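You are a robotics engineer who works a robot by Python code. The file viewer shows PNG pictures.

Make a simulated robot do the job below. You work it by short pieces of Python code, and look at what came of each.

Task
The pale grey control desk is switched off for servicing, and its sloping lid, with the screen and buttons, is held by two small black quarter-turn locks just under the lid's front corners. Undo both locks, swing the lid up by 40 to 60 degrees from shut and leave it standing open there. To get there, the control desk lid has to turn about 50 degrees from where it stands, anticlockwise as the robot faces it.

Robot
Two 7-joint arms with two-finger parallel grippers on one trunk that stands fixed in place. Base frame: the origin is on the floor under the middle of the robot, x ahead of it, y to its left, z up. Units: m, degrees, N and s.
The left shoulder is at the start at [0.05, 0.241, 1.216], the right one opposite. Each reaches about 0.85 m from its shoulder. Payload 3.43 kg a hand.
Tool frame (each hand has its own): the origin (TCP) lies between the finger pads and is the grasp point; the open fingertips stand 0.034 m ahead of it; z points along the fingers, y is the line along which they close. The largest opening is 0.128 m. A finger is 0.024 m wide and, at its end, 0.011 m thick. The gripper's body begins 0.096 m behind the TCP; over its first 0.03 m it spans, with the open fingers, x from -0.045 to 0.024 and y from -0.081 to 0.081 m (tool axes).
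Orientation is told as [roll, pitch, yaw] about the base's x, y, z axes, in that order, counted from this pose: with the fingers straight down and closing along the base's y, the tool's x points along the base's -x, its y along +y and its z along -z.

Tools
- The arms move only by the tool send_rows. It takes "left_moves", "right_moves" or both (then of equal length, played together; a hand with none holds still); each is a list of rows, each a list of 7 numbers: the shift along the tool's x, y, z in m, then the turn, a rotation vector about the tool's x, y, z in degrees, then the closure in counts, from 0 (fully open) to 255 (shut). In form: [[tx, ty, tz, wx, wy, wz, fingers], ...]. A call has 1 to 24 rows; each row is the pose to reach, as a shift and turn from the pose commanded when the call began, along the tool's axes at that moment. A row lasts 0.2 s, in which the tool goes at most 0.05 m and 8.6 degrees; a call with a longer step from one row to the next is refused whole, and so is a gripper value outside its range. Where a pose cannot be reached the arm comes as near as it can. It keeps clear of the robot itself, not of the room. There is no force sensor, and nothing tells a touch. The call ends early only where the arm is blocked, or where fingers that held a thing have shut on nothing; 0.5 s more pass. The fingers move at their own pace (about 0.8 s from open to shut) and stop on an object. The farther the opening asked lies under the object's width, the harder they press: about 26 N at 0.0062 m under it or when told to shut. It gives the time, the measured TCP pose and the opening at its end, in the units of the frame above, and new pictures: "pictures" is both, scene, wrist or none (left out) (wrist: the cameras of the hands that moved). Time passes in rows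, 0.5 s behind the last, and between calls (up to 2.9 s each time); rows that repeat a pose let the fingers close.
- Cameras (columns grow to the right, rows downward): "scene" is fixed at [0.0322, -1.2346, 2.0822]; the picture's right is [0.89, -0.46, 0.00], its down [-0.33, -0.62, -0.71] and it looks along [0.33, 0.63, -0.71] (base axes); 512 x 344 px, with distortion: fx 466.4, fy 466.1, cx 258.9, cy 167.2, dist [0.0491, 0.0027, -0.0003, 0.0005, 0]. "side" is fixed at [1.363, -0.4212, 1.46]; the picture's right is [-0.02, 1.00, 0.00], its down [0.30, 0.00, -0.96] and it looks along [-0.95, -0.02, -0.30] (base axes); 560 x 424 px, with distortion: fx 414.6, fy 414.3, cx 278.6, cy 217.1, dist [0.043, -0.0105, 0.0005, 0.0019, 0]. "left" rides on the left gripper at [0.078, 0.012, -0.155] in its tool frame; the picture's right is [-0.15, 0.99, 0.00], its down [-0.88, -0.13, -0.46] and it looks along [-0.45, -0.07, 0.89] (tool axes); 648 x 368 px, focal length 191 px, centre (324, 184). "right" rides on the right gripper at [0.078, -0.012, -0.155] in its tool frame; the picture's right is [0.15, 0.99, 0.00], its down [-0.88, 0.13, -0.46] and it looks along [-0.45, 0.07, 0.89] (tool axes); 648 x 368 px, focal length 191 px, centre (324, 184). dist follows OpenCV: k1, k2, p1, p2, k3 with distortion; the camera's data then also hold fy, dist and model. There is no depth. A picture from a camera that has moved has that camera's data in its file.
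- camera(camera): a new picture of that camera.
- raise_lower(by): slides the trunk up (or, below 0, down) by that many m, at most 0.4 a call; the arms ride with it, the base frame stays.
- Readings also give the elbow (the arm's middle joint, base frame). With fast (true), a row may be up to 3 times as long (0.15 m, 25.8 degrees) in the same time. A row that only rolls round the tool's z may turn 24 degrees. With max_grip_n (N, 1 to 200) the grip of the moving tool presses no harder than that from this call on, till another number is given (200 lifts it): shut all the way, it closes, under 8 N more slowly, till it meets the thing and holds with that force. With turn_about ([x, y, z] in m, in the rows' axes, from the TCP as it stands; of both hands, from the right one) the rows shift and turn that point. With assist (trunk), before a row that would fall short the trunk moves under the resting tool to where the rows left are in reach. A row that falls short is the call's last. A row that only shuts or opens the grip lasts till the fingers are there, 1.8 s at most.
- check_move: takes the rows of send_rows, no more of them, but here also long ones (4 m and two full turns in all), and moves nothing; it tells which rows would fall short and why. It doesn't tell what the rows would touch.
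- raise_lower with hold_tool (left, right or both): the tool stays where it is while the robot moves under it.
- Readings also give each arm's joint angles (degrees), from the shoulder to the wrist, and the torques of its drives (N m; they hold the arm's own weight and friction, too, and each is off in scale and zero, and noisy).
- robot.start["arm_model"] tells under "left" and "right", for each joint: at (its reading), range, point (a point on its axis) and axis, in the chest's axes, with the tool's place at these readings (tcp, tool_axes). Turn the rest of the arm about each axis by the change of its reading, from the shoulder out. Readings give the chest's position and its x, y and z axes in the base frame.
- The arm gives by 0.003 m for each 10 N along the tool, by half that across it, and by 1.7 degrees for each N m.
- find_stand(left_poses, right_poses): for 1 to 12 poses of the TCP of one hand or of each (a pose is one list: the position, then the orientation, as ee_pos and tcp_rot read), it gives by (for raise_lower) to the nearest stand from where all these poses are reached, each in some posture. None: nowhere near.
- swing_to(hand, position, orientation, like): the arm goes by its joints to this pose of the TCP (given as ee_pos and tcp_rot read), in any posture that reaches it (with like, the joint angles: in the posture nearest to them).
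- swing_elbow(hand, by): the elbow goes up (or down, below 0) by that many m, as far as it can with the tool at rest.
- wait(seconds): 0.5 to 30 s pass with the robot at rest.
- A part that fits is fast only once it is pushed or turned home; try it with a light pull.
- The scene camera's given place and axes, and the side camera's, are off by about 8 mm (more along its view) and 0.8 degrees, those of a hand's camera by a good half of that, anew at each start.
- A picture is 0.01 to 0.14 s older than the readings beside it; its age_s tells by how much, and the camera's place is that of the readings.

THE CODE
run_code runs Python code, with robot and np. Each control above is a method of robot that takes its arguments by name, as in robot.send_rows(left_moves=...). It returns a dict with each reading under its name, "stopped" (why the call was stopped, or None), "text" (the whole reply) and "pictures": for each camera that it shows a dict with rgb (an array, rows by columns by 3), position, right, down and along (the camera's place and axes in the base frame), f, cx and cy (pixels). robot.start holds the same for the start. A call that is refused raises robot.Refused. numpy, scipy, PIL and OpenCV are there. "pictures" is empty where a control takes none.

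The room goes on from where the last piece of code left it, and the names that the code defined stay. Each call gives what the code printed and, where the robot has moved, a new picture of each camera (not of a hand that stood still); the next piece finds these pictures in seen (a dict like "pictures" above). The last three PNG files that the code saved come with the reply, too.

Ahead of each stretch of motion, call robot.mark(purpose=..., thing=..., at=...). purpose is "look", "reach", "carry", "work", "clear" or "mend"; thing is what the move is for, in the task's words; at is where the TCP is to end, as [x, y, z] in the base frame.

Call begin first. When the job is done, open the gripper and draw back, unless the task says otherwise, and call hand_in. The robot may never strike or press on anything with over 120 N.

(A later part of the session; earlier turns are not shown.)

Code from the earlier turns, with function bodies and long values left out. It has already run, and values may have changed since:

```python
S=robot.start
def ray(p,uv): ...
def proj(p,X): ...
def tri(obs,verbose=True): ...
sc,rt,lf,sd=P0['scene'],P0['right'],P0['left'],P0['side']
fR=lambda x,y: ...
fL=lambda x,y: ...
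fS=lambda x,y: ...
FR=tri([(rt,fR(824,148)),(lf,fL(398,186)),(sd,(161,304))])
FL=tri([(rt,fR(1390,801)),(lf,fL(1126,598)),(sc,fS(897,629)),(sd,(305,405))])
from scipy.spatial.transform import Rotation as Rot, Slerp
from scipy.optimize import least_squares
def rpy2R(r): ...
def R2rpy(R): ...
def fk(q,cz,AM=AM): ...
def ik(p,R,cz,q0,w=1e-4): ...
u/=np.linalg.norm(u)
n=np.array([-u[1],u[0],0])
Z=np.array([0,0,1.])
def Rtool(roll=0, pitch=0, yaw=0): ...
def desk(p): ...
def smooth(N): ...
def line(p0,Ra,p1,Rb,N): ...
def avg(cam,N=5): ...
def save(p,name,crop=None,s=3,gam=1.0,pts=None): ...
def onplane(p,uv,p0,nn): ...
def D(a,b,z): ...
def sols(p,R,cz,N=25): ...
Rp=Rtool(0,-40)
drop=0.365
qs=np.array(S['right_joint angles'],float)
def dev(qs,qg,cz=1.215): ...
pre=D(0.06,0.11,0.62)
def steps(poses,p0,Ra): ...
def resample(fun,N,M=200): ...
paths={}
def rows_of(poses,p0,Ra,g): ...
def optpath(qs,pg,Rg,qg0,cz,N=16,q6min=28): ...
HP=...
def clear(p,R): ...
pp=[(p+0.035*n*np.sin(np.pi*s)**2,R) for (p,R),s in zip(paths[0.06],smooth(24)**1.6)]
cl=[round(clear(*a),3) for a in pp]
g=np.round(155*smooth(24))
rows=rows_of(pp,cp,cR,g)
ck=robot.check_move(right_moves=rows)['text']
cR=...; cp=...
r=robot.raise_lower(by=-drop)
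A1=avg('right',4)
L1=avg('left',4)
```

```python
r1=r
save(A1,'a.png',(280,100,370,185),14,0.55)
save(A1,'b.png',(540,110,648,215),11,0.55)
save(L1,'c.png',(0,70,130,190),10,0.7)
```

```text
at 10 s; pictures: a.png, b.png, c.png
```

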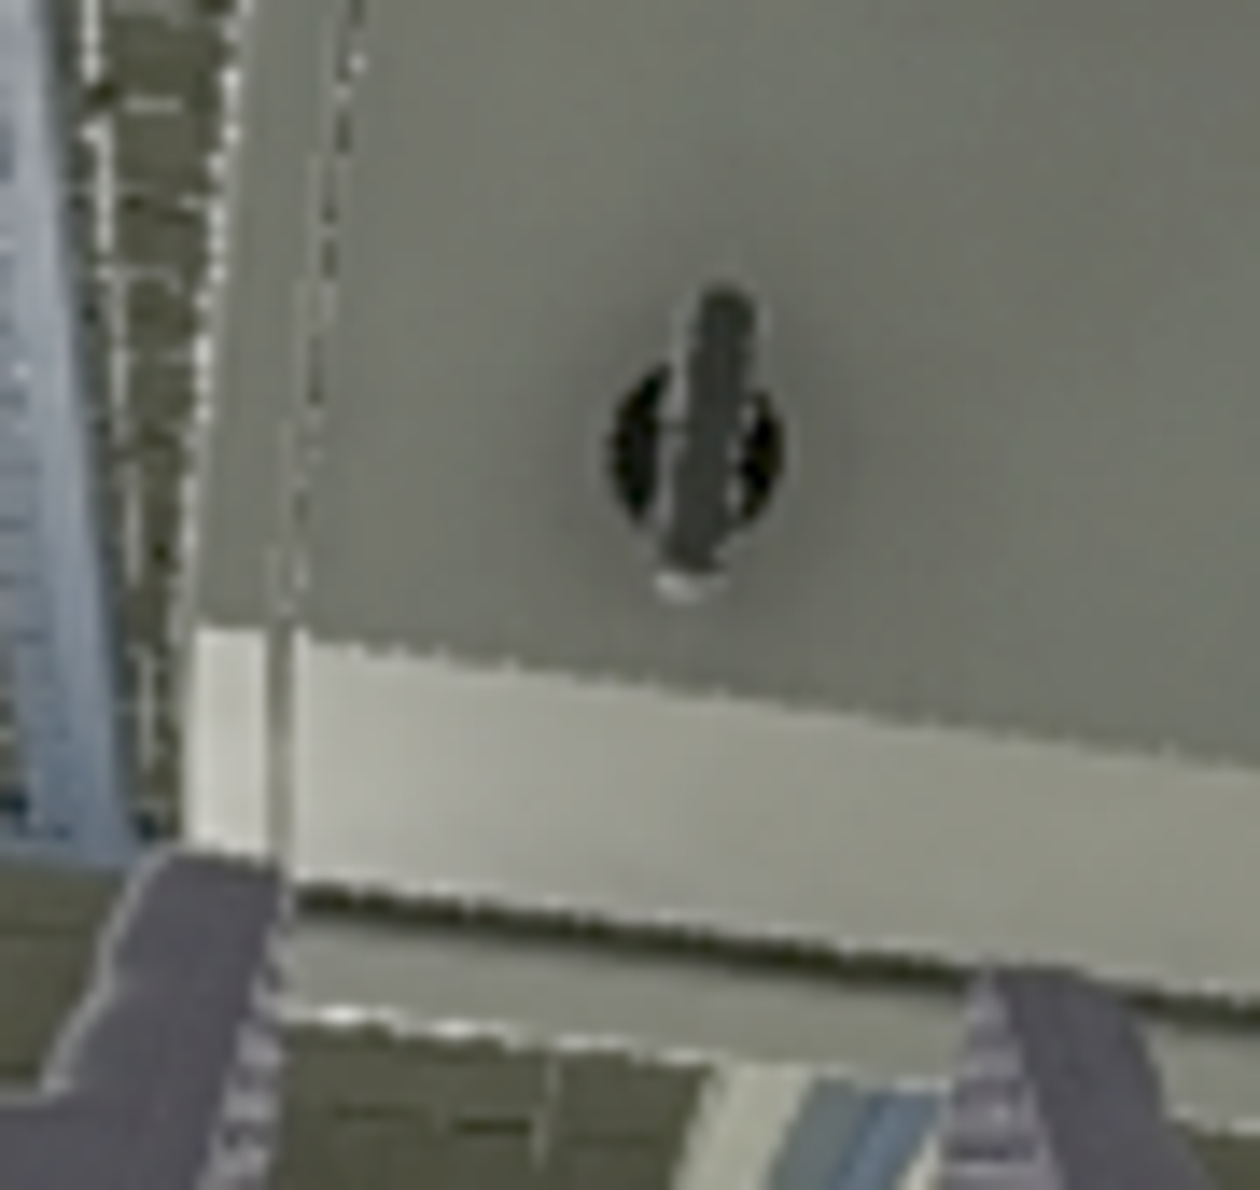

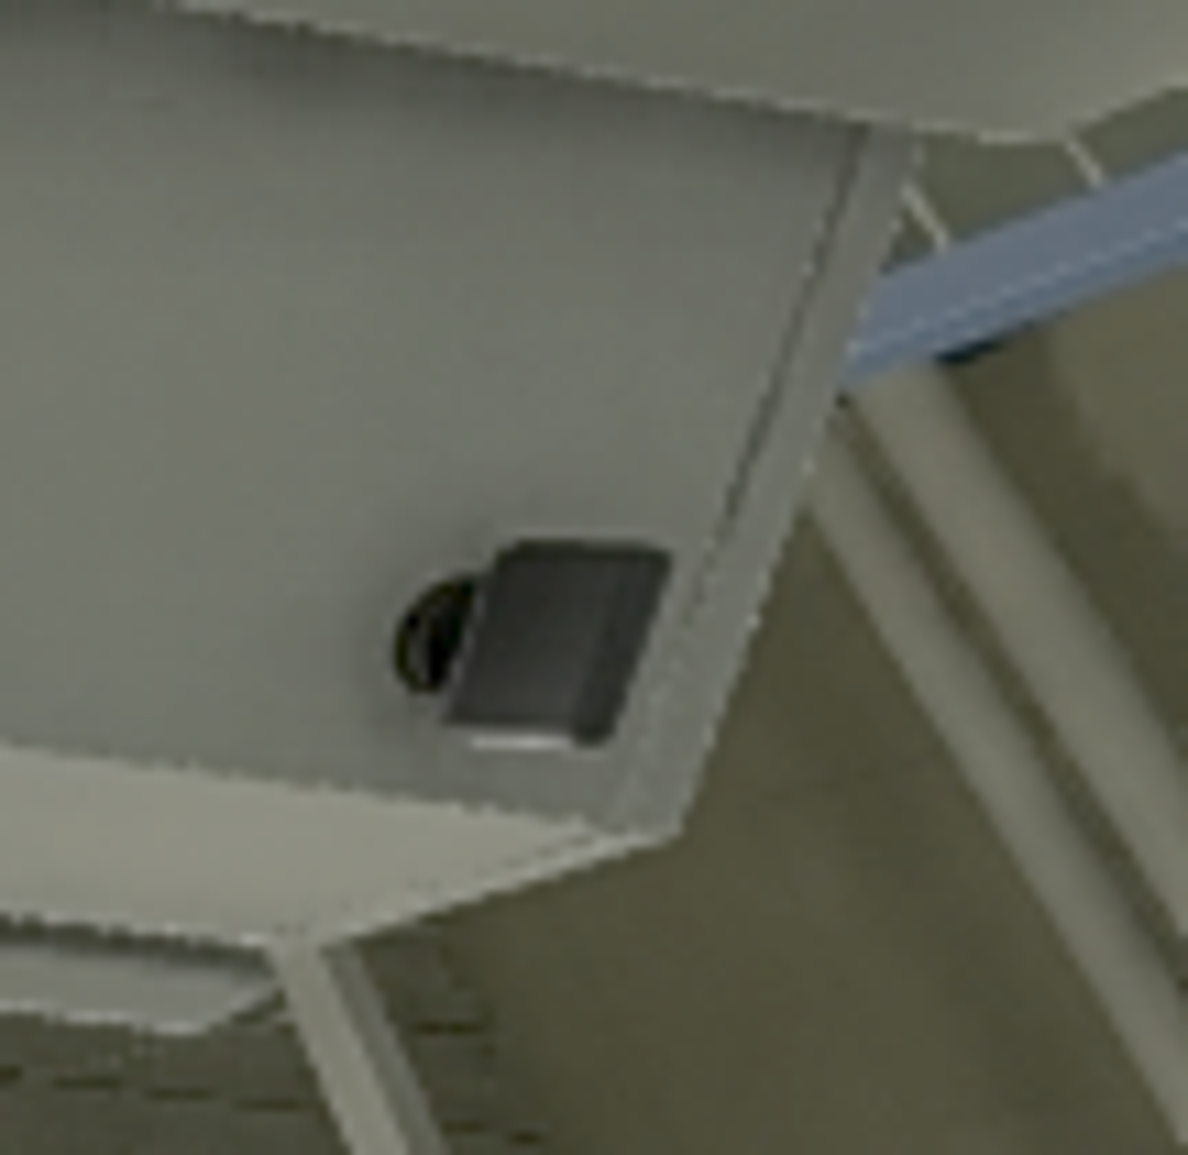

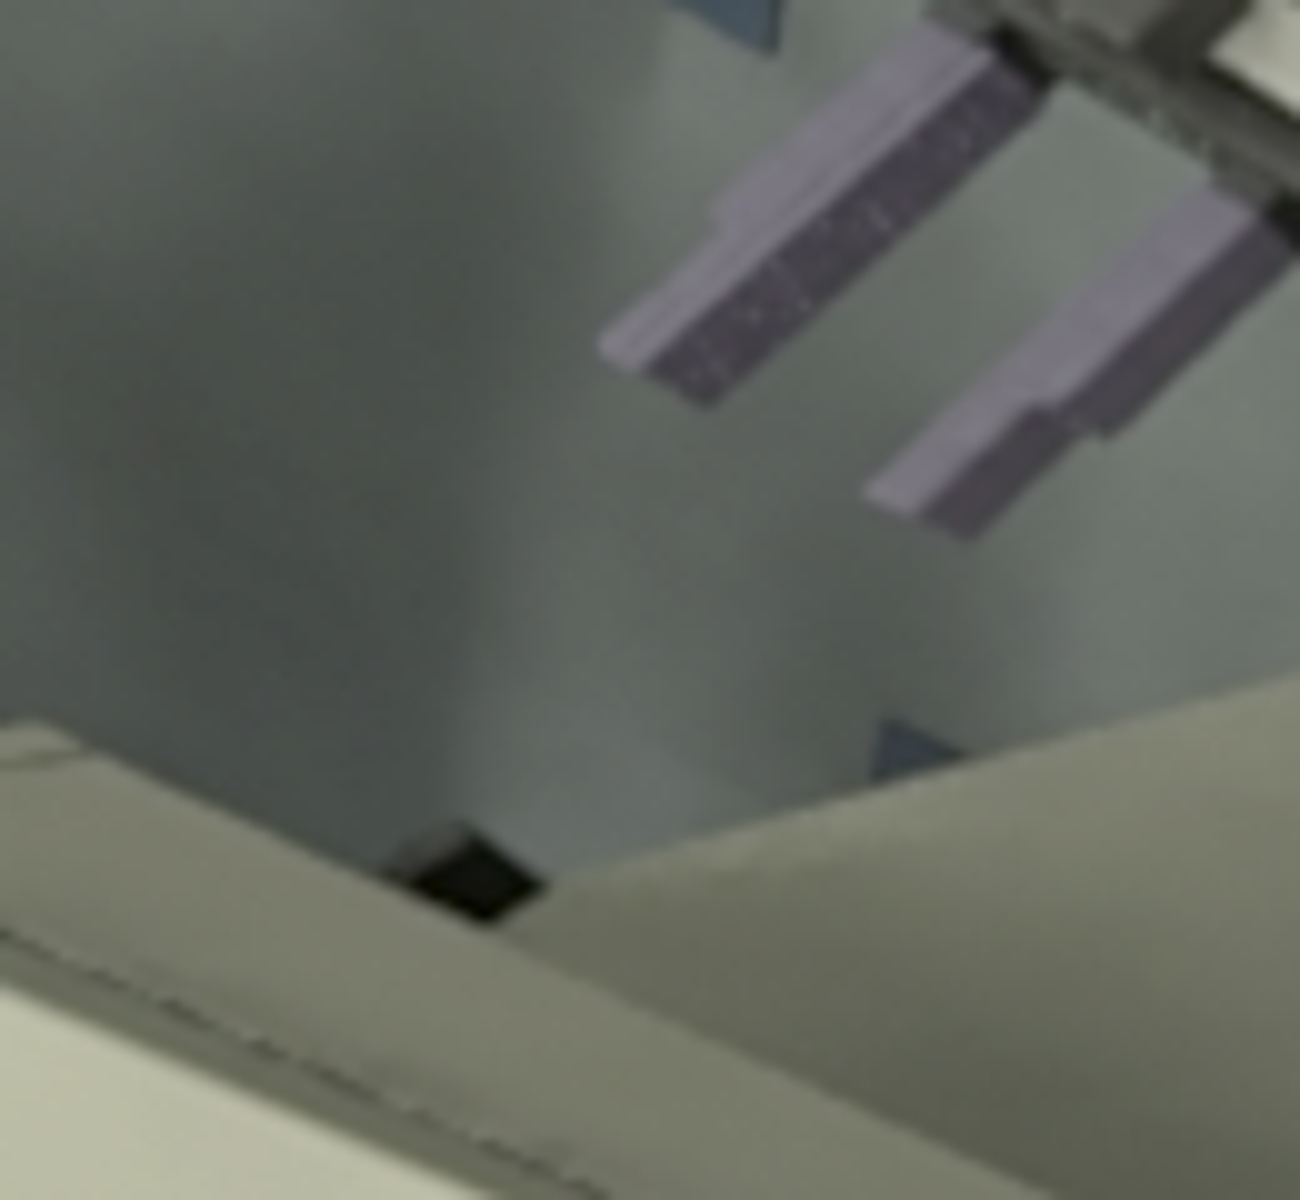

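```python
def cr(x0,y0,s): return lambda x,y:np.array([x0+x/s-.5,y0+y/s-.5])
def corr(p,c):
    Rm=np.array([p['right'],p['down'],p['along']]).T
    U,_,Vt=np.linalg.svd(Rm);Rm=U@Vt
    q=dict(p);q['position']=p['position']+Rm@c[:3];R2=Rm@Rot.from_rotvec(c[3:]).as_matrix()
    q['right'],q['down'],q['along']=R2.T;return q
def pj(p,X):
    Y=(np.atleast_2d(X)-p['position'])@np.array([p['right'],p['down'],p['along']]).T
    x,y=Y[:,0]/Y[:,2],Y[:,1]/Y[:,2]
    if 'dist' in p:
        k1,k2,p1,p2,_=p['dist'];r2=x*x+y*y;f=1+k1*r2+k2*r2*r2
        x,y=x*f+2*p1*x*y+p2*(r2+2*x*x),y*f+p1*(r2+2*y*y)+2*p2*x*y
    return np.c_[p['cx']+p['f']*x,p['cy']+p.get('fy',p['f'])*y]
mid=(FL+FR)/2
par0=dict(ox=mid[0],oy=mid[1],yaw=np.arctan2(u[1],u[0]),Wl=.3,zl=.82,th=.35,Ll=.58,t=.018,Wb=.3,bf=-.015,zf=.74,ph=.6,La=.245,sl=.03,wl=.016,h0=.008,h1=.03,wt=.004)
class M:
    def __init__(s,d):
        s.__dict__.update(d);s.u=np.array([np.cos(s.yaw),np.sin(s.yaw),0]);s.n=np.array([-s.u[1],s.u[0],0]);s.o=np.array([s.ox,s.oy,0])
        s.ls=-s.n*np.cos(s.th)+Z*np.sin(s.th);s.ln=s.n*np.sin(s.th)+Z*np.cos(s.th)
        s.us=-s.n*np.cos(s.ph)-Z*np.sin(s.ph);s.un=s.n*np.sin(s.ph)-Z*np.cos(s.ph)
    def P(s,a,b,z): return s.o+a*s.u+b*s.n+z*Z
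    def lid(s,a,l,h=0): return s.P(a,0,s.zl)+l*s.ls+h*s.ln
    def und(s,a,l,h=0): return s.P(a,s.bf,s.zf)+l*s.us+h*s.un
    def loc(s,p): return np.array([(p-s.o)@s.u,(p-s.o)@s.n,p[2]])
views={'rt':(rt,'right'),'lf':(lf,'left'),'sc':(sc,'scene'),'sd':(sd,'side'),'A1':(A1,'right'),'L1':(L1,'left')}
c1=cr(280,100,14);c2=cr(540,110,11);c3=cr(0,70,10);c4=cr(20,80,4.5);c5=cr(0,0,2.5);c6=cr(0,270,4)
def toolpt(rd,v,h='right'): 
    X=np.array(rd[h+'_ee_pos'])+rpy2R(rd[h+'_tcp_rot'])@np.array(v);return lambda m:X
OB=[ # view, point fn, uv, sigma
('rt',lambda m:m.lid(-m.Wl,0),cr(195,50,16)(160,150),.5),('lf',lambda m:m.lid(-m.Wl,0),cr(110,105,16)(155,186),.5),('sd',lambda m:m.lid(-m.Wl,0),c6(643,133),.5),
('rt',lambda m:m.lid(m.Wl,0),cr(270,140,16)(772,805),.5),('lf',lambda m:m.lid(m.Wl,0),cr(220,150,12)(545,595),.5),('sc',lambda m:m.lid(m.Wl,0),fS(897,629),.5),('sd',lambda m:m.lid(m.Wl,0),cr(250,384,16)(905,365),.5),
('rt',lambda m:m.lid(-m.Wl,m.Ll),fR(86,727),.6),('sc',lambda m:m.lid(m.Wl,m.Ll),fS(1441,623),.6),
('rt',lambda m:m.und(-m.Wb,0),cr(195,50,16)(320,262),1),('lf',lambda m:m.und(-m.Wb,0),cr(110,105,16)(432,201),.6),('A1',lambda m:m.und(-m.Wb,0),c1(185,622),.6),('L1',lambda m:m.und(-m.Wb,0),c3(35,716),.6),
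('A1',lambda m:m.und(m.Wb,0),c2(682,836),.5),('A1',lambda m:m.lid(m.Wl,0),c2(203,1035),.8),
('A1',lambda m:m.und(-m.La,m.sl,.002),c1(696,450),.4),('A1',lambda m:m.und(-m.La,m.sl+m.wl,m.h1),c1(726,283),.4),('A1',lambda m:m.und(-m.La,m.sl-m.wl,m.h1),c1(690,574),.5),('A1',lambda m:m.und(-m.La,m.sl-m.wl,m.h0),c1(683,603),.7),
('A1',lambda m:m.und(m.La+m.wt,m.sl+m.wl,m.h1),c2(677,548),.5),('A1',lambda m:m.und(m.La+m.wt,m.sl-m.wl,m.h1),c2(610,747),.5),('A1',lambda m:m.und(m.La-m.wt,m.sl-m.wl,m.h1),c2(570,738),.7),('A1',lambda m:m.und(m.La-m.wt,m.sl-m.wl,m.h0),c2(440,724),.5),('A1',lambda m:m.und(m.La-m.wt,m.sl+m.wl,m.h0),c2(503,538),.5),
('L1',lambda m:m.und(-m.La+m.wt,m.sl-m.wl,m.h1),c3(476,824),.6),('L1',lambda m:m.und(-m.La+m.wt,m.sl+m.wl,m.h1),c3(553,885),.6),
('L1',toolpt(r1,[-.012,-.025,.034]),c3(640,377),1),('L1',toolpt(r1,[.012,-.025,.034]),c3(707,412),1),('L1',toolpt(r1,[-.012,.025,.034]),c3(860,492),1),
('A1',toolpt(r1,[.012,-.025,.034]),c1(290,863),.8),('A1',toolpt(r1,[.012,.025,.034]),c1(992,966),.8),
('rt',toolpt(S,[.012,-.064,.034]),fR(1111,629),1),('rt',toolpt(S,[-.012,-.064,.034]),fR(1111,737),1),
]
fe=lambda m:(m.lid(-.3,0),m.lid(.3,0)); be=lambda m:(m.und(-.3,0),m.und(.3,0)); le=lambda m:(m.lid(-.3,0,-m.t),m.lid(.3,0,-m.t))
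LN=[('A1',fe,c1(500,1042),.5),('A1',fe,c2(20,1012),.5),('A1',le,c1(500,943),.6),('A1',le,c2(20,938),.6),('A1',be,c1(900,725),.4),('A1',be,c2(20,740),.4),
('L1',fe,c3(0,985),.5),('L1',fe,c3(490,1200),.5),('L1',fe,c4(690,738),.5),('L1',le,c3(300,1070),.8),('L1',be,c3(1040,1200),.5),('L1',be,c4(750,665),.6),
('A1',lambda m:(m.und(m.Wb,0),m.und(m.Wb,.1)),c2(922,150),.5),('A1',lambda m:(m.und(-m.Wb,0),m.und(-m.Wb,.1)),c1(238,20),.7),
('sd',lambda m:(m.lid(m.Wl,0,-m.t),m.lid(m.Wl,.1,-m.t)),cr(250,384,16)(600,587),.7),('sd',lambda m:(m.lid(m.Wl,0),m.lid(m.Wl,.1)),cr(250,384,16)(300,560),.7),
('sd',lambda m:(m.und(m.Wb,0),m.und(m.Wb,0)+.05*Z),cr(250,384,16)(832,600),.7),
('sd',lambda m:(m.lid(-m.Wl,0),m.lid(-m.Wl,.3)),c6(10,152),.5),('sc',fe,fS(774,1030),.5),('sc',lambda m:(m.lid(-.3,m.Ll),m.lid(.3,m.Ll)),fS(1457,1030),.5)]
TIES=[[('rt',fR(849,651)),('lf',fL(566,603)),('sc',fS(1027,909)),('sd',c6(517,264)),('L1',c4(36,929))],
[('rt',fR(717,531)),('lf',fL(419,533)),('sc',fS(1008,1016)),('sd',c6(437,192))],
[('rt',fR(1173,929)),('sc',fS(1067,652)),('sd',c6(870,579))],[('lf',fL(707,648)),('sc',fS(1032,824)),('sd',c6(625,354)),('L1',c4(290,965))],[('lf',fL(592,826)),('sc',fS(1228,833)),('sd',c6(267,404))],
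[('A1',c5(1191,69)),('L1',c4(562,470)),('lf',fL(812,362))],[('A1',c5(1394,106)),('L1',c4(700,538)),('lf',fL(907,417))],
[('rt',fR(1192,476)),('lf',fL(1000,326)),('L1',c4(864,386))]]
cams=['right','left','scene','side']
def BA(par,show=True):
    keys=list(par);T0=[tri([(views[v][0],uv) for v,uv in t],False) for t in TIES]
    x0=np.r_[[par[k] for k in keys],np.zeros(24),np.ravel(T0)];K=len(keys)
    sig=np.r_[[.003]*3,[.006]*3,[.003]*3,[.006]*3,.006,.006,.01,[.011]*3,.006,.006,.01,[.011]*3]
    def un(x):
        m=M(dict(zip(keys,x[:K])));C=dict(zip(cams,x[K:K+24].reshape(4,6)))
        return m,C,{k:corr(p,C[c]) for k,(p,c) in views.items()},x[K+24:].reshape(-1,3)
    def f(x):
        m,C,V,T=un(x);r=[]
        for v,fn,uv,s in OB: r+=list((pj(V[v],fn(m))[0]-uv)/s)
        for v,fn,uv,s in LN:
            a,b=fn(m);o,d=ray(V[v],uv);nn=np.cross(a-o,b-o);nn/=np.linalg.norm(nn)
            r.append(nn@d/(d@V[v]['along'])/np.hypot(nn@V[v]['right'],nn@V[v]['down'])*V[v]['f']/s)
        for t,X in zip(TIES,T):
            for v,uv in t: r+=list((pj(V[v],X)[0]-uv)/.7)
        return np.r_[r,x[K:K+24]/sig]
    R=least_squares(f,x0,loss='soft_l1',f_scale=1.5,x_scale=.01);cov=np.linalg.inv(R.jac.T@R.jac)
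    m,C,V,T=un(R.x)
    if show:
        for i,k in enumerate(keys): print(k,round(R.x[i],4),'+-',round(cov[i,i]**.5,4),end='; ')
        print();print({k:np.r_[v[:3]*1e3,np.degrees(v[3:])].round(2).tolist() for k,v in C.items()});print(R.fun.round(1))
    return m,C,V,dict(zip(keys,R.x[:K]))
m,C,V,par=BA(par0)
print(np.degrees([m.yaw,m.th,m.ph]),m.und(-m.La,m.sl),m.und(m.La,m.sl))
```

```text
ox 0.4352 +- 0.0011; oy -0.5762 +- 0.0013; yaw 0.786 +- 0.0015; Wl 0.3011 +- 0.0009; zl 0.8117 +- 0.0013; th 0.3535 +- 0.0043; Ll 0.5723 +- 0.0022; t 0.0183 +- 0.0012; Wb 0.2991 +- 0.0012; bf -0.0146 +- 0.0008; zf 0.7379 +- 0.0012; ph 0.5518 +- 0.0072; La 0.2407 +- 0.0011; sl 0.0281 +- 0.0006; wl 0.0162 +- 0.0003; h0 0.0054 +- 0.0009; h1 0.0217 +- 0.0008; wt 0.0029 +- 0.0008; 
{'right': [-1.32, -6.84, 0.4, -0.1, 0.61, 0.18], 'left': [0.09, 1.45, 5.31, -0.42, -0.02, -0.08], 'scene': [-1.25, -2.87, -4.51, -0.26, 0.08, 0.47], 'side': [3.57, 4.39, 2.43, -0.5, 0.54, -0.02]}
[ 0.3  0.4 -0.   0.2 -0.1 -0.1 -0.7 -0.2 -0.4  0.9  0.7  0.4  0.5 -0.4
  0.3 -0.4 -0.5 -0.1 -0.8 -0.8 -0.3 -0.3 -0.2  0.3 -0.5  0.4 -0.1 -0.5
  0.3 -0.3 -0.5  0.3  0.2  0.3 -0.1  0.6 -0.6 -1.6 -0.  -0.4 -0.3 -0.5
  1.   0.3 -0.1  0.8 -0.   0.1  0.5  1.1  0.2  0.8 -0.  -0.6  1.   0.2
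  0.  -0.3  1.6 -1.  -0.9 -2.  -0.   1.  -0.1  0.5  0.3  0.4 -0.3 -0.7
  0.9 -1.1 -0.3  0.  -0.3  1.4  1.8  0.2 -0.1 -0.7  0.3  0.1  1.2 -0.4
  0.9 -0.6 -0.3  0.4 -0.3 -0.2  0.1 -0.1  0.4  0.5 -0.2 -0.1 -0.2  0.4
 -0.4  0.  -0.3  0.   0.2  0.4  0.3  0.3  0.2  0.4  0.1 -0.1 -0.2 -0.7
 -0.1 -0.3 -0.2  0.1  0.1  0.2 -0.3 -0.1 -0.  -0.1  0.   0.1  0.   0.
  0.1  0.2 -0.4 -0.4  0.  -0.  -0.1  0.   0.1  0.   0.1 -0.1 -0.3  0.1
  0.2  0.1 -0.4 -2.3  0.1 -0.3  1.8  0.5  0.   0.5  1.8 -1.2 -0.1 -0.2
 -0.2 -0.5 -0.5 -0.4  0.1  0.7  0.6  0.7  0.2 -0.8  0.9 -0. ]
[45.03686686 20.25246598 31.61437538] [ 0.29241025 -0.7737121   0.7231793 ] [ 0.63252266 -0.43316172  0.7231793 ]
at 10 s; pictures: none, as the robot has not moved
```

```python
cp=pre.copy();cR=Rp.copy()
def Rl(m,roll=0,pitch=None):
    el=(np.pi/2-m.ph) if pitch is None else np.radians(pitch)
    z=-m.n*np.cos(el)+Z*np.sin(el);y=m.u;x=np.cross(y,z)
    return np.c_[x,y,z]@Rot.from_euler('z',roll,degrees=True).as_matrix()
def bez(P,s):
    P=[np.array(p,float) for p in P]
    while len(P)>1: P=[a+(b-a)*s for a,b in zip(P[:-1],P[1:])]
    return P[0]
def ss3(t): t=np.clip(t,0,1);return t*t*(3-2*t)
def slerp(Ra,Rb,s): return Ra@Rot.from_rotvec(Rot.from_matrix(Ra.T@Rb).as_rotvec()*s).as_matrix()
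def cnt(w): return float(np.clip(round(255*(1-w/.128)),0,255))
gR=m.und(-m.La,m.sl,.0425);gL=m.und(m.La,m.sl,.0425)
app=[(bez([cp,gR+.06*m.un,gR+.025*m.un,gR],s),slerp(cR,Rl(m),min(1,s/.75))) for s in smooth(10)]
print(steps(app,cp,cR))
for sg in(-1,1):
    pp=app+[(gR,Rl(m,sg*45)),(gR,Rl(m,sg*90)),(gR+.04*m.un,Rl(m,sg*90)),((gR+gL)/2+.05*m.un+.03*m.n,Rl(m,sg*45)),(gL+.03*m.un,Rl(m)),(gL,Rl(m)),(gL,Rl(m,90)),(gL,Rl(m)),(gL,Rl(m,-90))]
    print(sg,robot.check_move(right_moves=rows_of(pp,cp,cR,155))['text'])
qn=np.array(r1['right_joint angles'])
for g_ in(gR,gL):
  for cz in(.852,.832): print(ik(g_,Rl(m),cz,qn))
```

```text
(np.float64(0.026088800599871346), np.float64(3.503396977022442))
-1 right hand would fall short: row 15 (row 15: the arm is stretched; short by 0.006 m and 1.0 degrees; another posture of the arm reaches the last pose; with assist the robot looks for a place from which the rows are in reach)
1 right hand would fall short: row 15 (row 15: the arm is stretched; short by 0.006 m and 1.0 degrees; another posture of the arm reaches the last pose; with assist the robot looks for a place from which the rows are in reach)
(array([ 31.91810339,  27.96440498, 110.7377117 ,  43.74693265,
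       -66.79853196,  91.52679601,  41.73604091]), np.float64(1.349349691326468e-07))
(array([ 33.98100137,  26.01679127, 109.04257366,  50.59441986,
       -67.05988245,  88.62676796,  45.27303943]), np.float64(9.485556608620093e-08))
(array([ 54.49992026,   0.48319472, 103.18534204,  16.52156509,
       -78.20688751,  97.90716211, -18.9777845 ]), np.float64(9.408302430794326e-07))
(array([ 57.42757979,  -6.74225843, 102.01432247,  31.80939909,
       -76.74395753,  94.58539785, -11.89006968]), np.float64(2.781021468313953e-07))
at 10 s; pictures: scene, side
```

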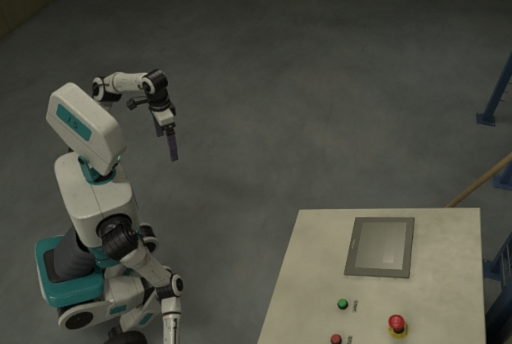

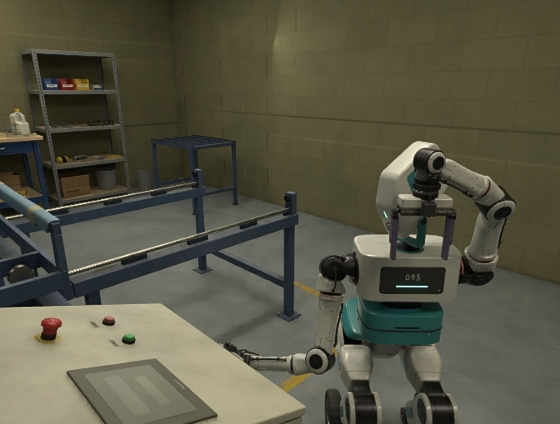

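```python
log=[]
def go(poses,g,quiet=False,**kw):
    global cp,cR,r
    r=robot.send_rows(right_moves=rows_of(poses,cp,cR,g),**kw)
    cp,cR=poses[-1][0].copy(),poses[-1][1].copy();log.append((r,cp,cR))
    Rm=rpy2R(r['right_tcp_rot'])
    print('stopped',r['stopped'],'| t',r['time'],'err mm',(cR.T@(np.array(r['right_ee_pos'])-cp)*1e3).round(1),'deg',Rot.from_matrix(cR.T@Rm).as_rotvec(degrees=True).round(2),'w',r['right_gripper_width'],'\n q',r['right_joint angles'],'\n tau',r['right_joint torques'],'elbow',r['right_elbow'],'cz',r['chest position'][2])
    if r['stopped'] or 'short' in r['text']: print(r['text'])
    return r
robot.mark(purpose='reach',thing='right quarter-turn lock',at=gR.tolist())
go(app,np.round(155+(cnt(.028)-155)*smooth(10)))
r2=r;A2=avg('right',4);L2=avg('left',3)
def wingpts(m,a): return [m.und(a,m.sl+i*m.wl,m.h1) for i in(-1,0,1)]+[m.und(a,m.sl,0)]
save(corr(A2,C['right']),'a.png',(275,115,375,215),11,0.55,pts=wingpts(m,-m.La))
save(corr(L2,C['left']),'b.png',(20,110,120,190),11,0.7,pts=wingpts(m,-m.La))
```

```text
stopped None | t 12.8 err mm [2.5 0.7 0.8] deg [-0.09 -0.11  0.14] w 0.03 
 q [31.2, 28.4, 109.5, 42.5, -65.3, 91.3, 40.8] 
 tau [5.52, 13.81, -2.24, 5.62, 0.49, 0.2, 0.01] elbow [0.1809, -0.4062, 0.6234] cz 0.8521
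at 13 s; pictures: scene, right, side, a.png, b.png
```

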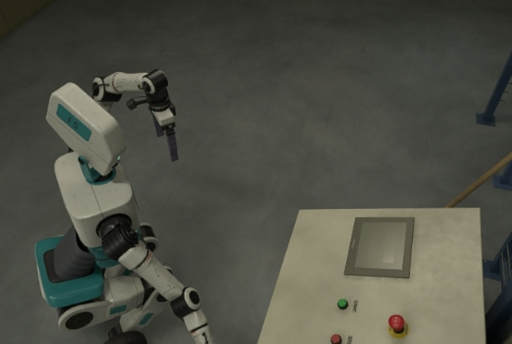

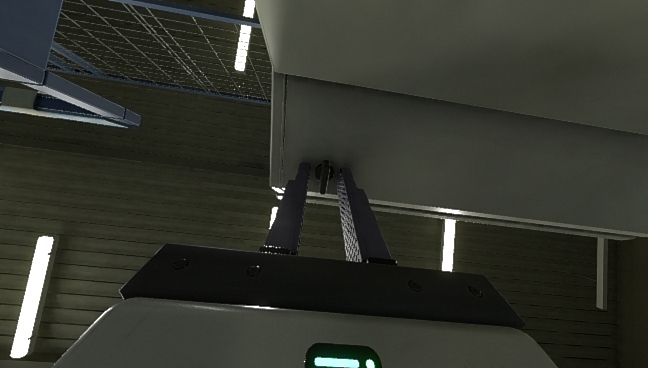

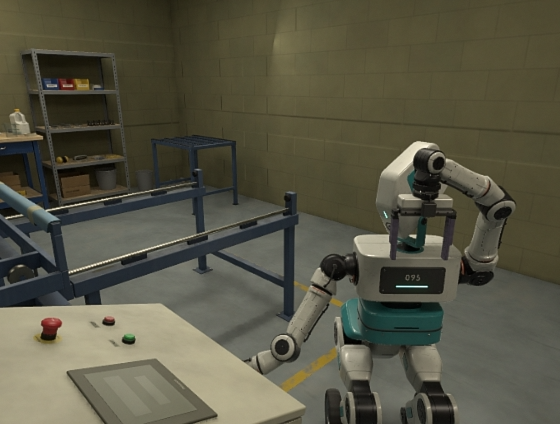

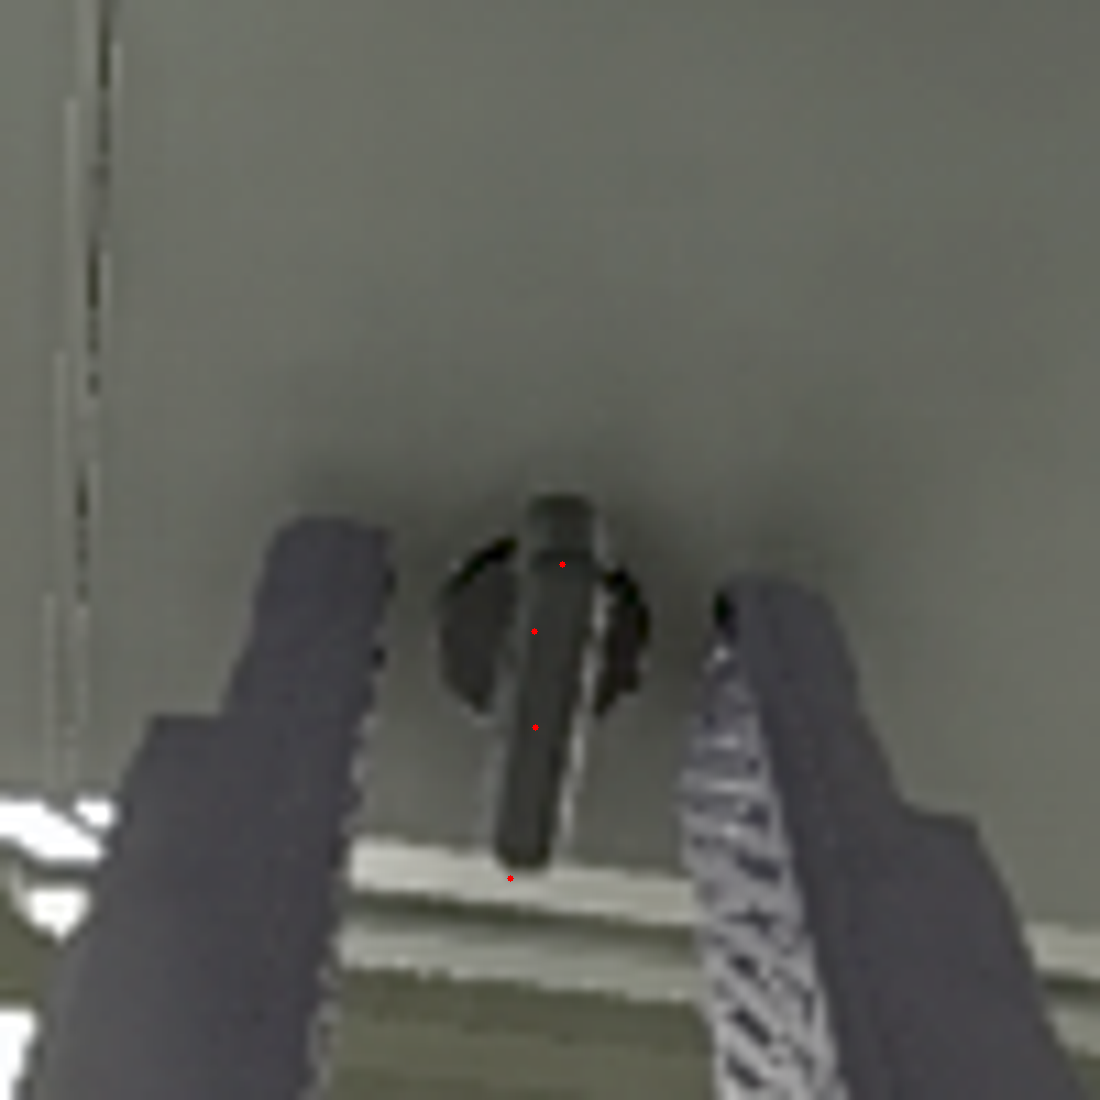

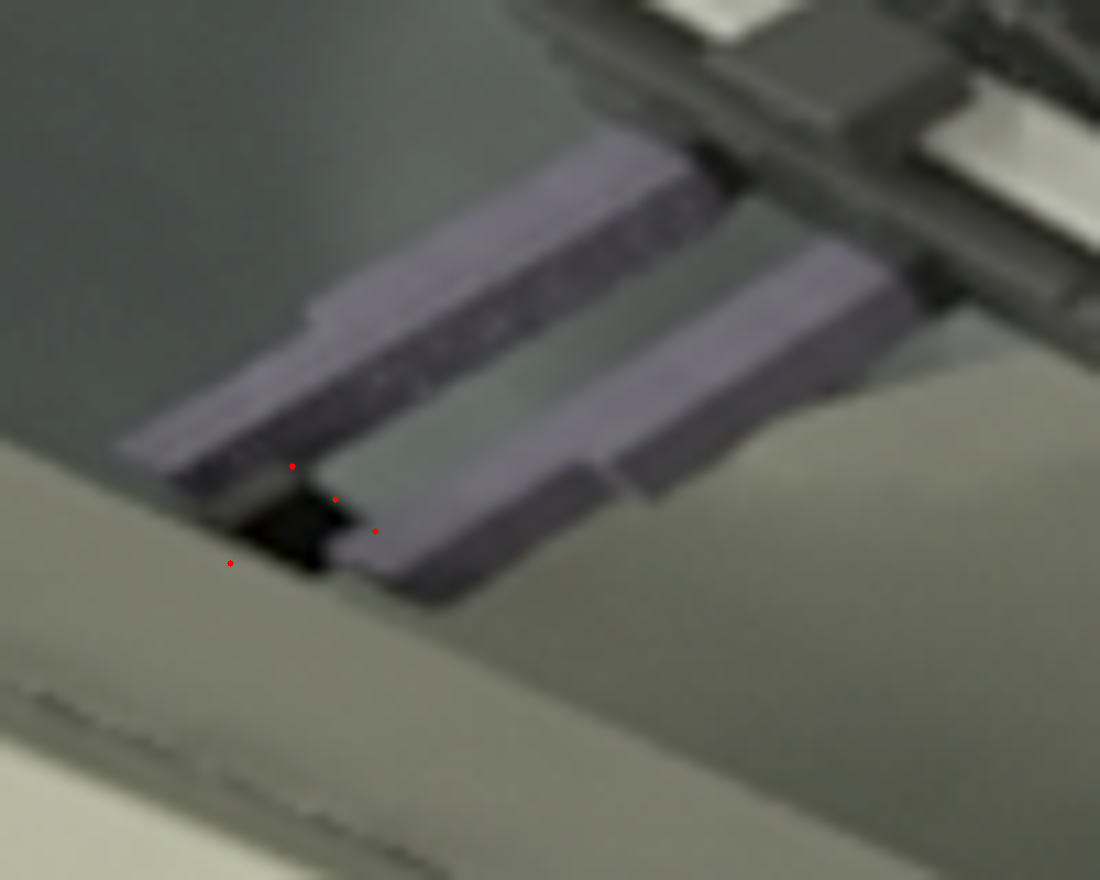

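```python
views['A2']=(A2,'right');views['L2']=(L2,'left');c7=cr(275,115,11);c8=cr(20,110,11)
OB+=[('A2',lambda m:m.und(-m.La,m.sl,.002),c7(544,632),.4),('A2',lambda m:m.und(-m.La,m.sl+m.wl,m.h1),c7(568,555),.6),('A2',lambda m:m.und(-m.La,m.sl-m.wl,m.h1),c7(524,873),.4),('A2',lambda m:m.und(-m.La,m.sl+m.wl,m.h0),c7(566,492),.5),
('A2',toolpt(r2,[.012,-.015,.034]),c7(397,527),.8),('A2',toolpt(r2,[.012,.015,.034]),c7(718,572),.8),
('L2',toolpt(r2,[-.012,-.015,.034]),c8(160,478),1),('L2',toolpt(r2,[-.012,.015,.034]),c8(322,552),1)]
LN+=[('A2',be,c7(620,873),.4),('A2',fe,c7(620,996),.5),('A2',le,c7(620,945),.6),('A2',lambda m:(m.und(-m.Wb,0),m.und(-m.Wb,.1)),np.array([272.,100]),1.)]
m,C,V,par=BA(par)
print(np.degrees([m.yaw,m.th,m.ph]),m.und(-m.La,m.sl),m.und(m.La,m.sl))
Rm=rpy2R(r2['right_tcp_rot']);print('lock in tool',Rm.T@(m.und(-m.La,m.sl)-r2['right_ee_pos']),cR.T@(m.und(-m.La,m.sl)-cp))
save(corr(A2,C['right']),'a.png',(560,190,648,260),14,0.55,pts=[m.und(m.Wb,0),m.lid(m.Wl,0),m.lid(m.Wl,0,-m.t),m.lid(.1,0),m.und(.1,0)])
save(corr(A2,C['right']),'b.png',(250,50,330,210),7,0.55,pts=[m.und(-m.Wb,0),m.und(-m.Wb,0.1),m.lid(-m.Wl,0)])
```

```text
ox 0.4369 +- 0.0009; oy -0.576 +- 0.0011; yaw 0.7862 +- 0.0014; Wl 0.3014 +- 0.0009; zl 0.8126 +- 0.001; th 0.3546 +- 0.0042; Ll 0.5719 +- 0.0022; t 0.0184 +- 0.0012; Wb 0.3002 +- 0.0011; bf -0.0151 +- 0.0006; zf 0.7389 +- 0.0009; ph 0.549 +- 0.0068; La 0.2413 +- 0.001; sl 0.028 +- 0.0005; wl 0.0163 +- 0.0002; h0 0.0056 +- 0.0008; h1 0.022 +- 0.0006; wt 0.0028 +- 0.0007; 
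{'right': [-1.04, -7.9, 0.11, -0.24, 0.58, 0.13], 'left': [0.65, 2.37, 4.61, -0.45, -0.02, -0.12], 'scene': [-1.5, -2.64, -4.3, -0.21, 0.12, 0.39], 'side': [4.75, 3.41, 0.22, -0.53, 0.51, 0.03]}
[ 0.1  0.8  0.   0.3 -0.3 -0.1 -0.6  0.3 -0.3  1.   0.9  0.3  0.5 -0.3
  0.4 -0.  -0.6 -0.2 -1.2 -0.9 -0.7 -0.3  0.2 -0.2 -1.   0.5 -0.2 -0.7
  0.  -0.3  0.3  0.1  1.2 -0.1  0.6  0.4 -0.1 -1.8 -0.1 -0.4 -0.4 -0.4
  1.   0.4 -0.1  0.9 -0.   0.1  0.5  1.2  0.2  1.   0.1 -1.1  1.1 -0.4
  0.1 -0.8  1.4 -0.3 -1.2 -1.2 -0.1  1.6 -0.2  1.  -0.8  0.2  0.3  0.3
 -1.6 -0.2  0.   0.2  0.9 -1.8  0.  -1.9  0.7  0.1  0.2  0.   0.8  0.4
  0.1 -0.7  1.6 -0.8 -0.3 -0.  -0.3  1.4  1.5 -0.1 -0.1 -1.   0.5  0.1
  1.  -0.4  0.9 -0.6 -0.7 -0.2 -1.2  0.1 -0.3  0.6 -0.3 -0.3  0.  -0.
  0.4  0.3 -0.1 -0.2 -0.2  0.7 -0.4 -0.1 -0.4  0.1  0.2  0.3  0.4  0.4
  0.2  0.5  0.  -0.1 -0.2 -0.7 -0.1 -0.3 -0.3 -0.   0.2  0.2 -0.3 -0.1
  0.1 -0.1  0.1  0.1  0.1  0.   0.1  0.2 -0.5 -0.4  0.   0.  -0.1 -0.
  0.   0.   0.1 -0.2 -0.3  0.1  0.2  0.1 -0.3 -2.6  0.  -0.7  1.7  0.4
  0.2  0.8  1.5 -1.3 -0.1 -0.3 -0.2 -0.4 -0.4 -0.3  0.2  0.6  0.8  0.6
  0.  -0.8  0.8  0. ]
[45.04571996 20.31653939 31.45627097] [ 0.29398368 -0.77428814  0.72425959] [ 0.63502066 -0.43270645  0.72425959]
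lock in tool [-1.65095834e-03 -6.66192142e-06  4.33910624e-02] [0.00072844 0.00070429 0.04421694]
at 13 s; pictures: a.png, b.png
```

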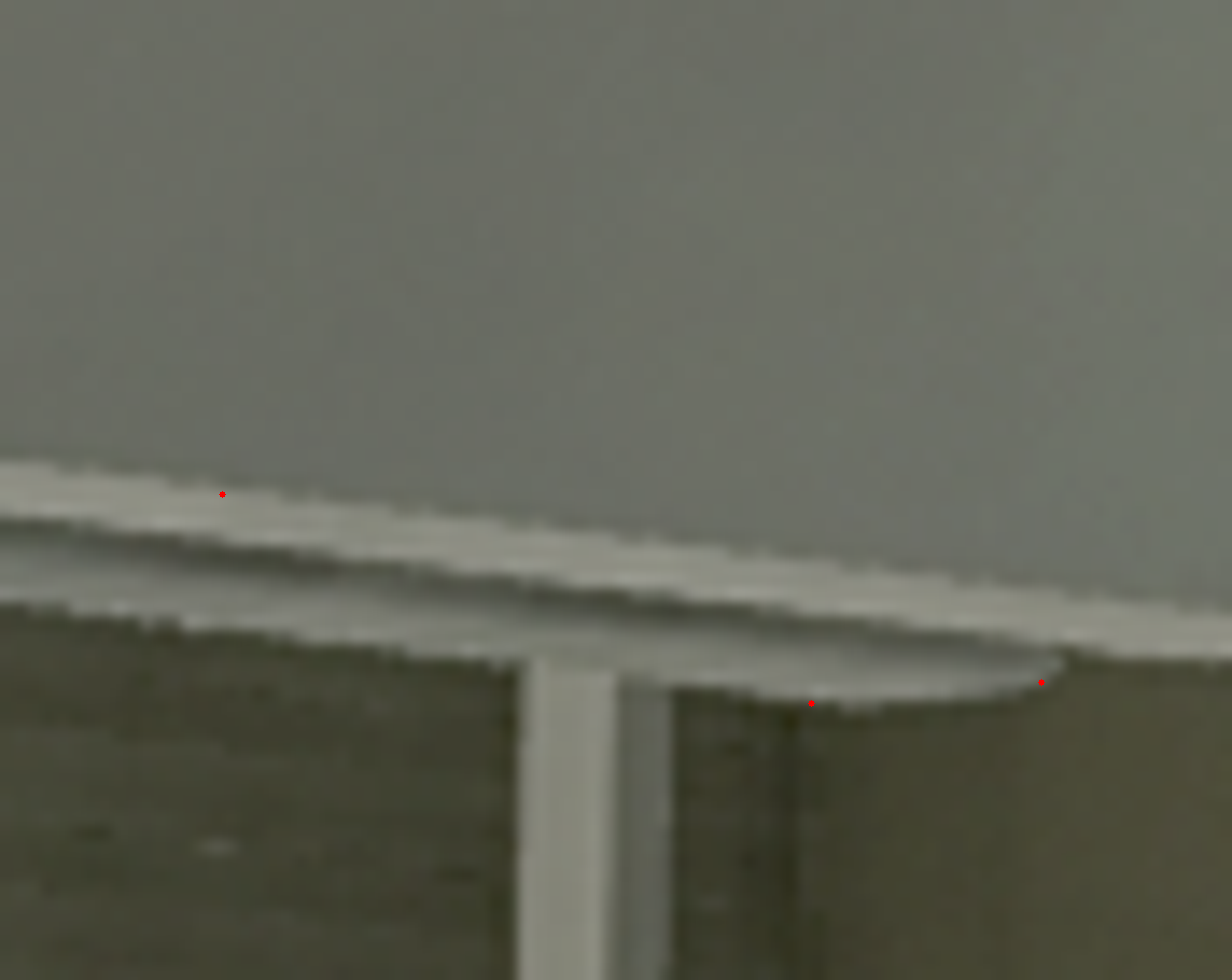

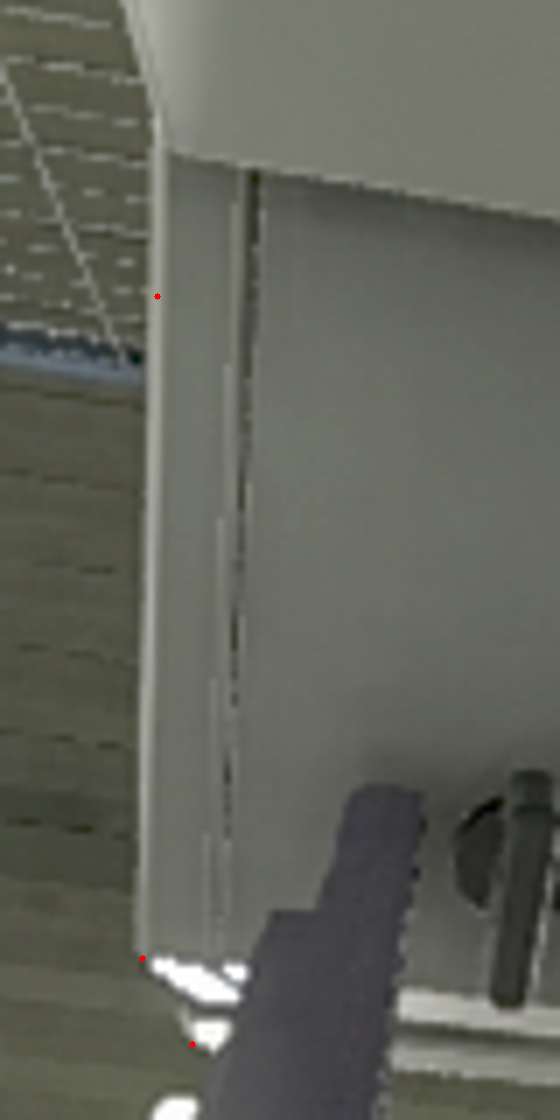

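```python
robot.mark(purpose='work',thing='right quarter-turn lock',at=gR.tolist())
Rg=cR.copy();gR=cp+cR@np.array([-.001,0,.001])
Rz=lambda a:Rot.from_euler('z',a,degrees=True).as_matrix()
go([(gR,Rg),(gR,Rg),(gR,Rg@Rz(-3)),(gR,Rg@Rz(-7)),(gR,Rg@Rz(-10))],[cnt(.024),255,255,255,255],max_grip_n=18)
A3=avg('right',2);save(corr(A3,C['right']),'a.png',(275,115,375,215),9,0.55,pts=wingpts(m,-m.La))
```

```text
stopped None | t 15.3 err mm [2.7 0.4 0.8] deg [-0.05  0.03  0.92] w 0.0117 
 q [31.5, 27.8, 109.5, 43.9, -65.4, 90.8, 32.5] 
 tau [4.82, 13.31, -1.01, 5.69, 0.83, 0.31, -0.7] elbow [0.1818, -0.4038, 0.6221] cz 0.8521
at 15 s; pictures: scene, right, side, a.png
```

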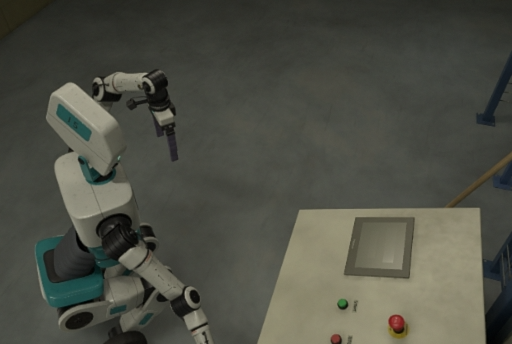

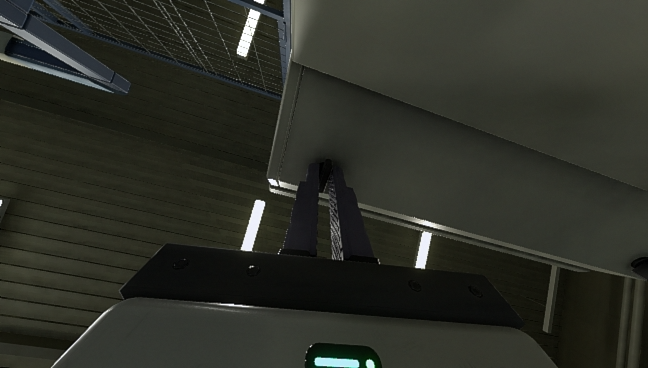

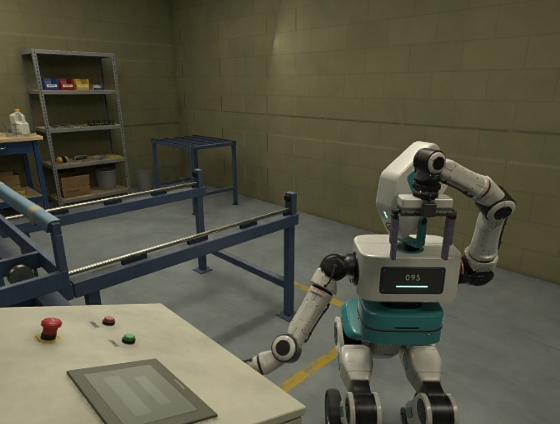

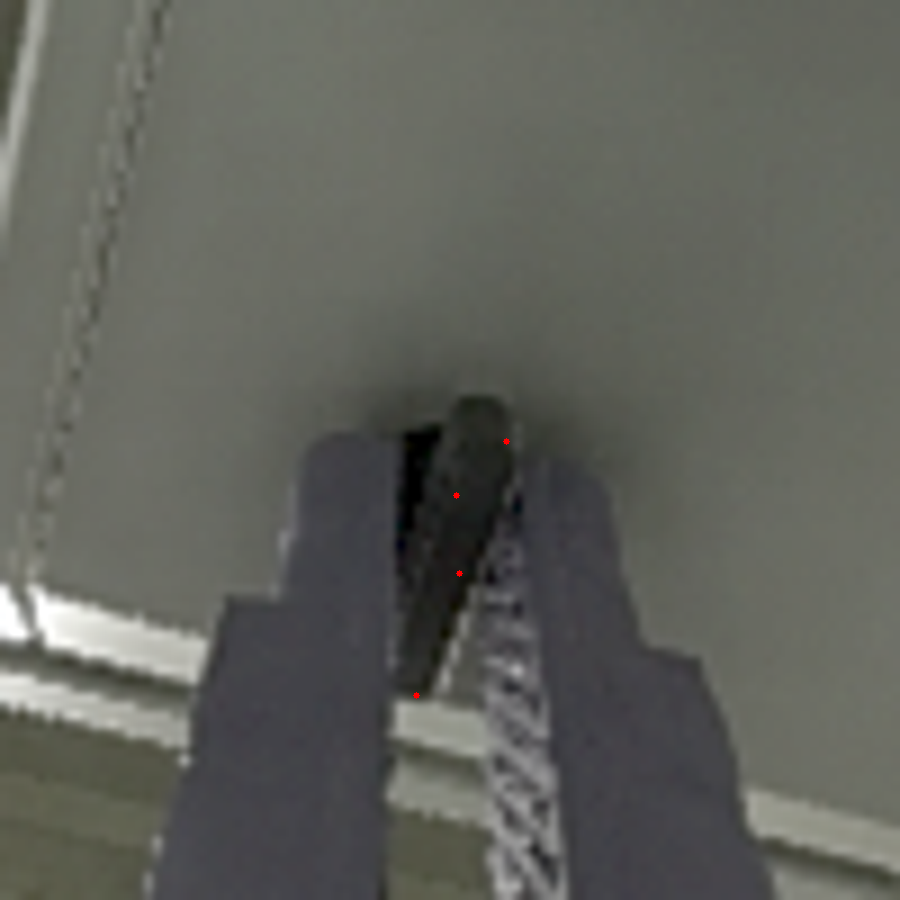

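```python
robot.mark(purpose='work',thing='right quarter-turn lock',at=gR.tolist())
go([(gR,Rg@Rz(a)) for a in(-6,1,8,13)],255)
A3=avg('right',2);save(corr(A3,C['right']),'a.png',(275,115,375,215),9,0.55,pts=wingpts(m,-m.La))
```

```text
stopped None | t 16.6 err mm [ 2.5 -0.9  0.7] deg [-0.03 -0.13 -0.07] w 0.0079 
 q [31.1, 27.5, 108.4, 44.2, -64.1, 90.2, 54.3] 
 tau [5.75, 11.88, -3.17, 5.87, 0.22, 0.71, 0.28] elbow [0.1799, -0.4029, 0.6186] cz 0.8518
at 17 s; pictures: scene, right, side, a.png
```

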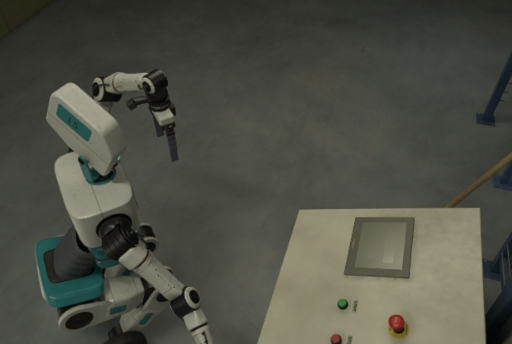

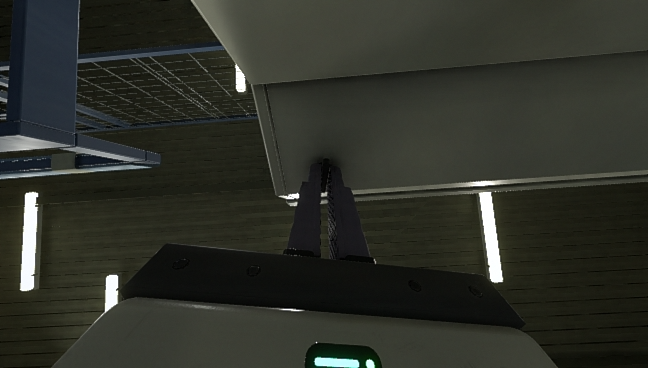

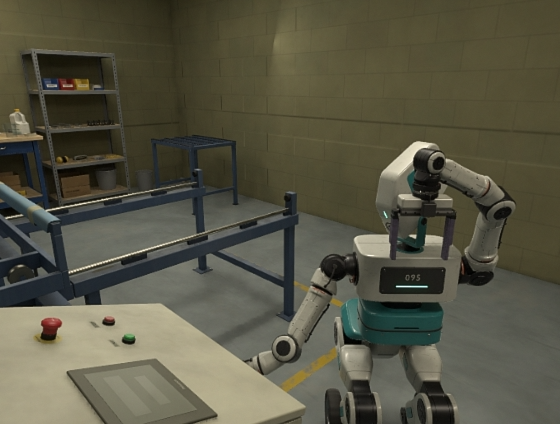

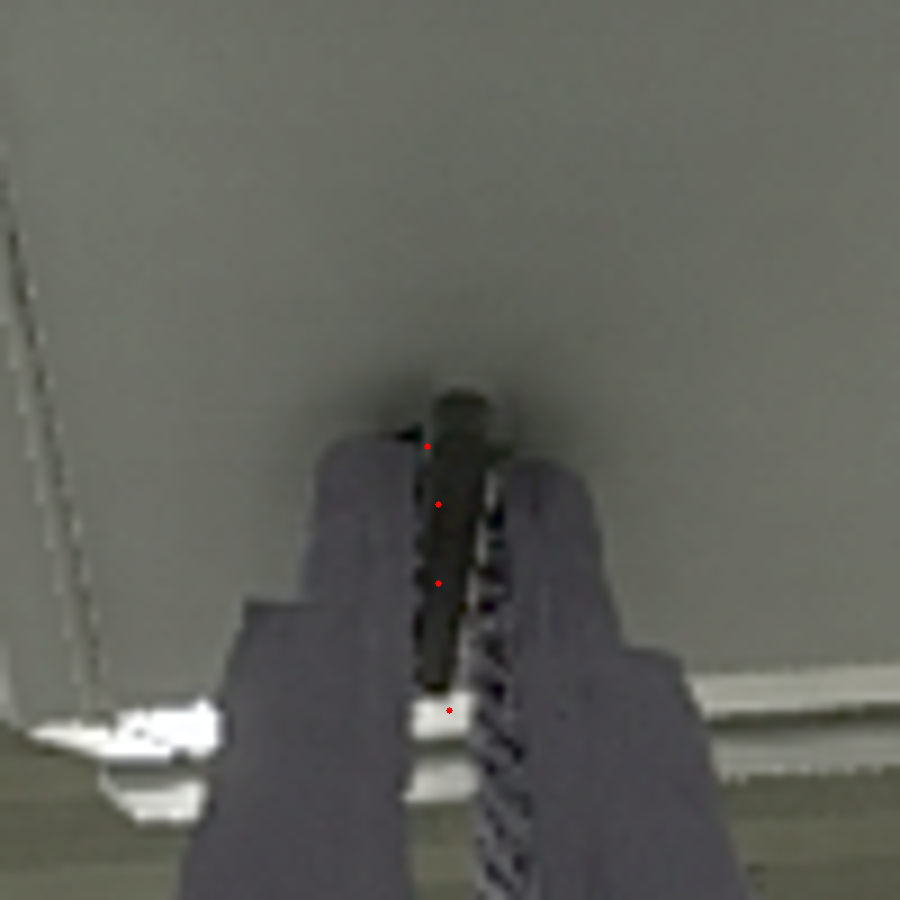

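```python
robot.mark(purpose='work',thing='right quarter-turn lock',at=gR.tolist())
go([(gR,Rg@Rz(13+77.5*s)) for s in smooth(9)],255)
r4=r;A4=avg('right',3);save(corr(A4,C['right']),'a.png',(275,115,375,215),9,0.55,pts=wingpts(m,-m.La))
```

```text
stopped None | t 18.8 err mm [-1.2 -3.6  0.7] deg [ 0.28 -0.41 -0.41] w 0.008 
 q [27.9, 26.8, 102.5, 44.0, -56.8, 87.3, 130.0] 
 tau [5.58, 13.36, -3.43, 6.38, 0.17, 1.09, 0.42] elbow [0.1672, -0.3989, 0.6126] cz 0.8524
at 19 s; pictures: scene, right, side, a.png
```

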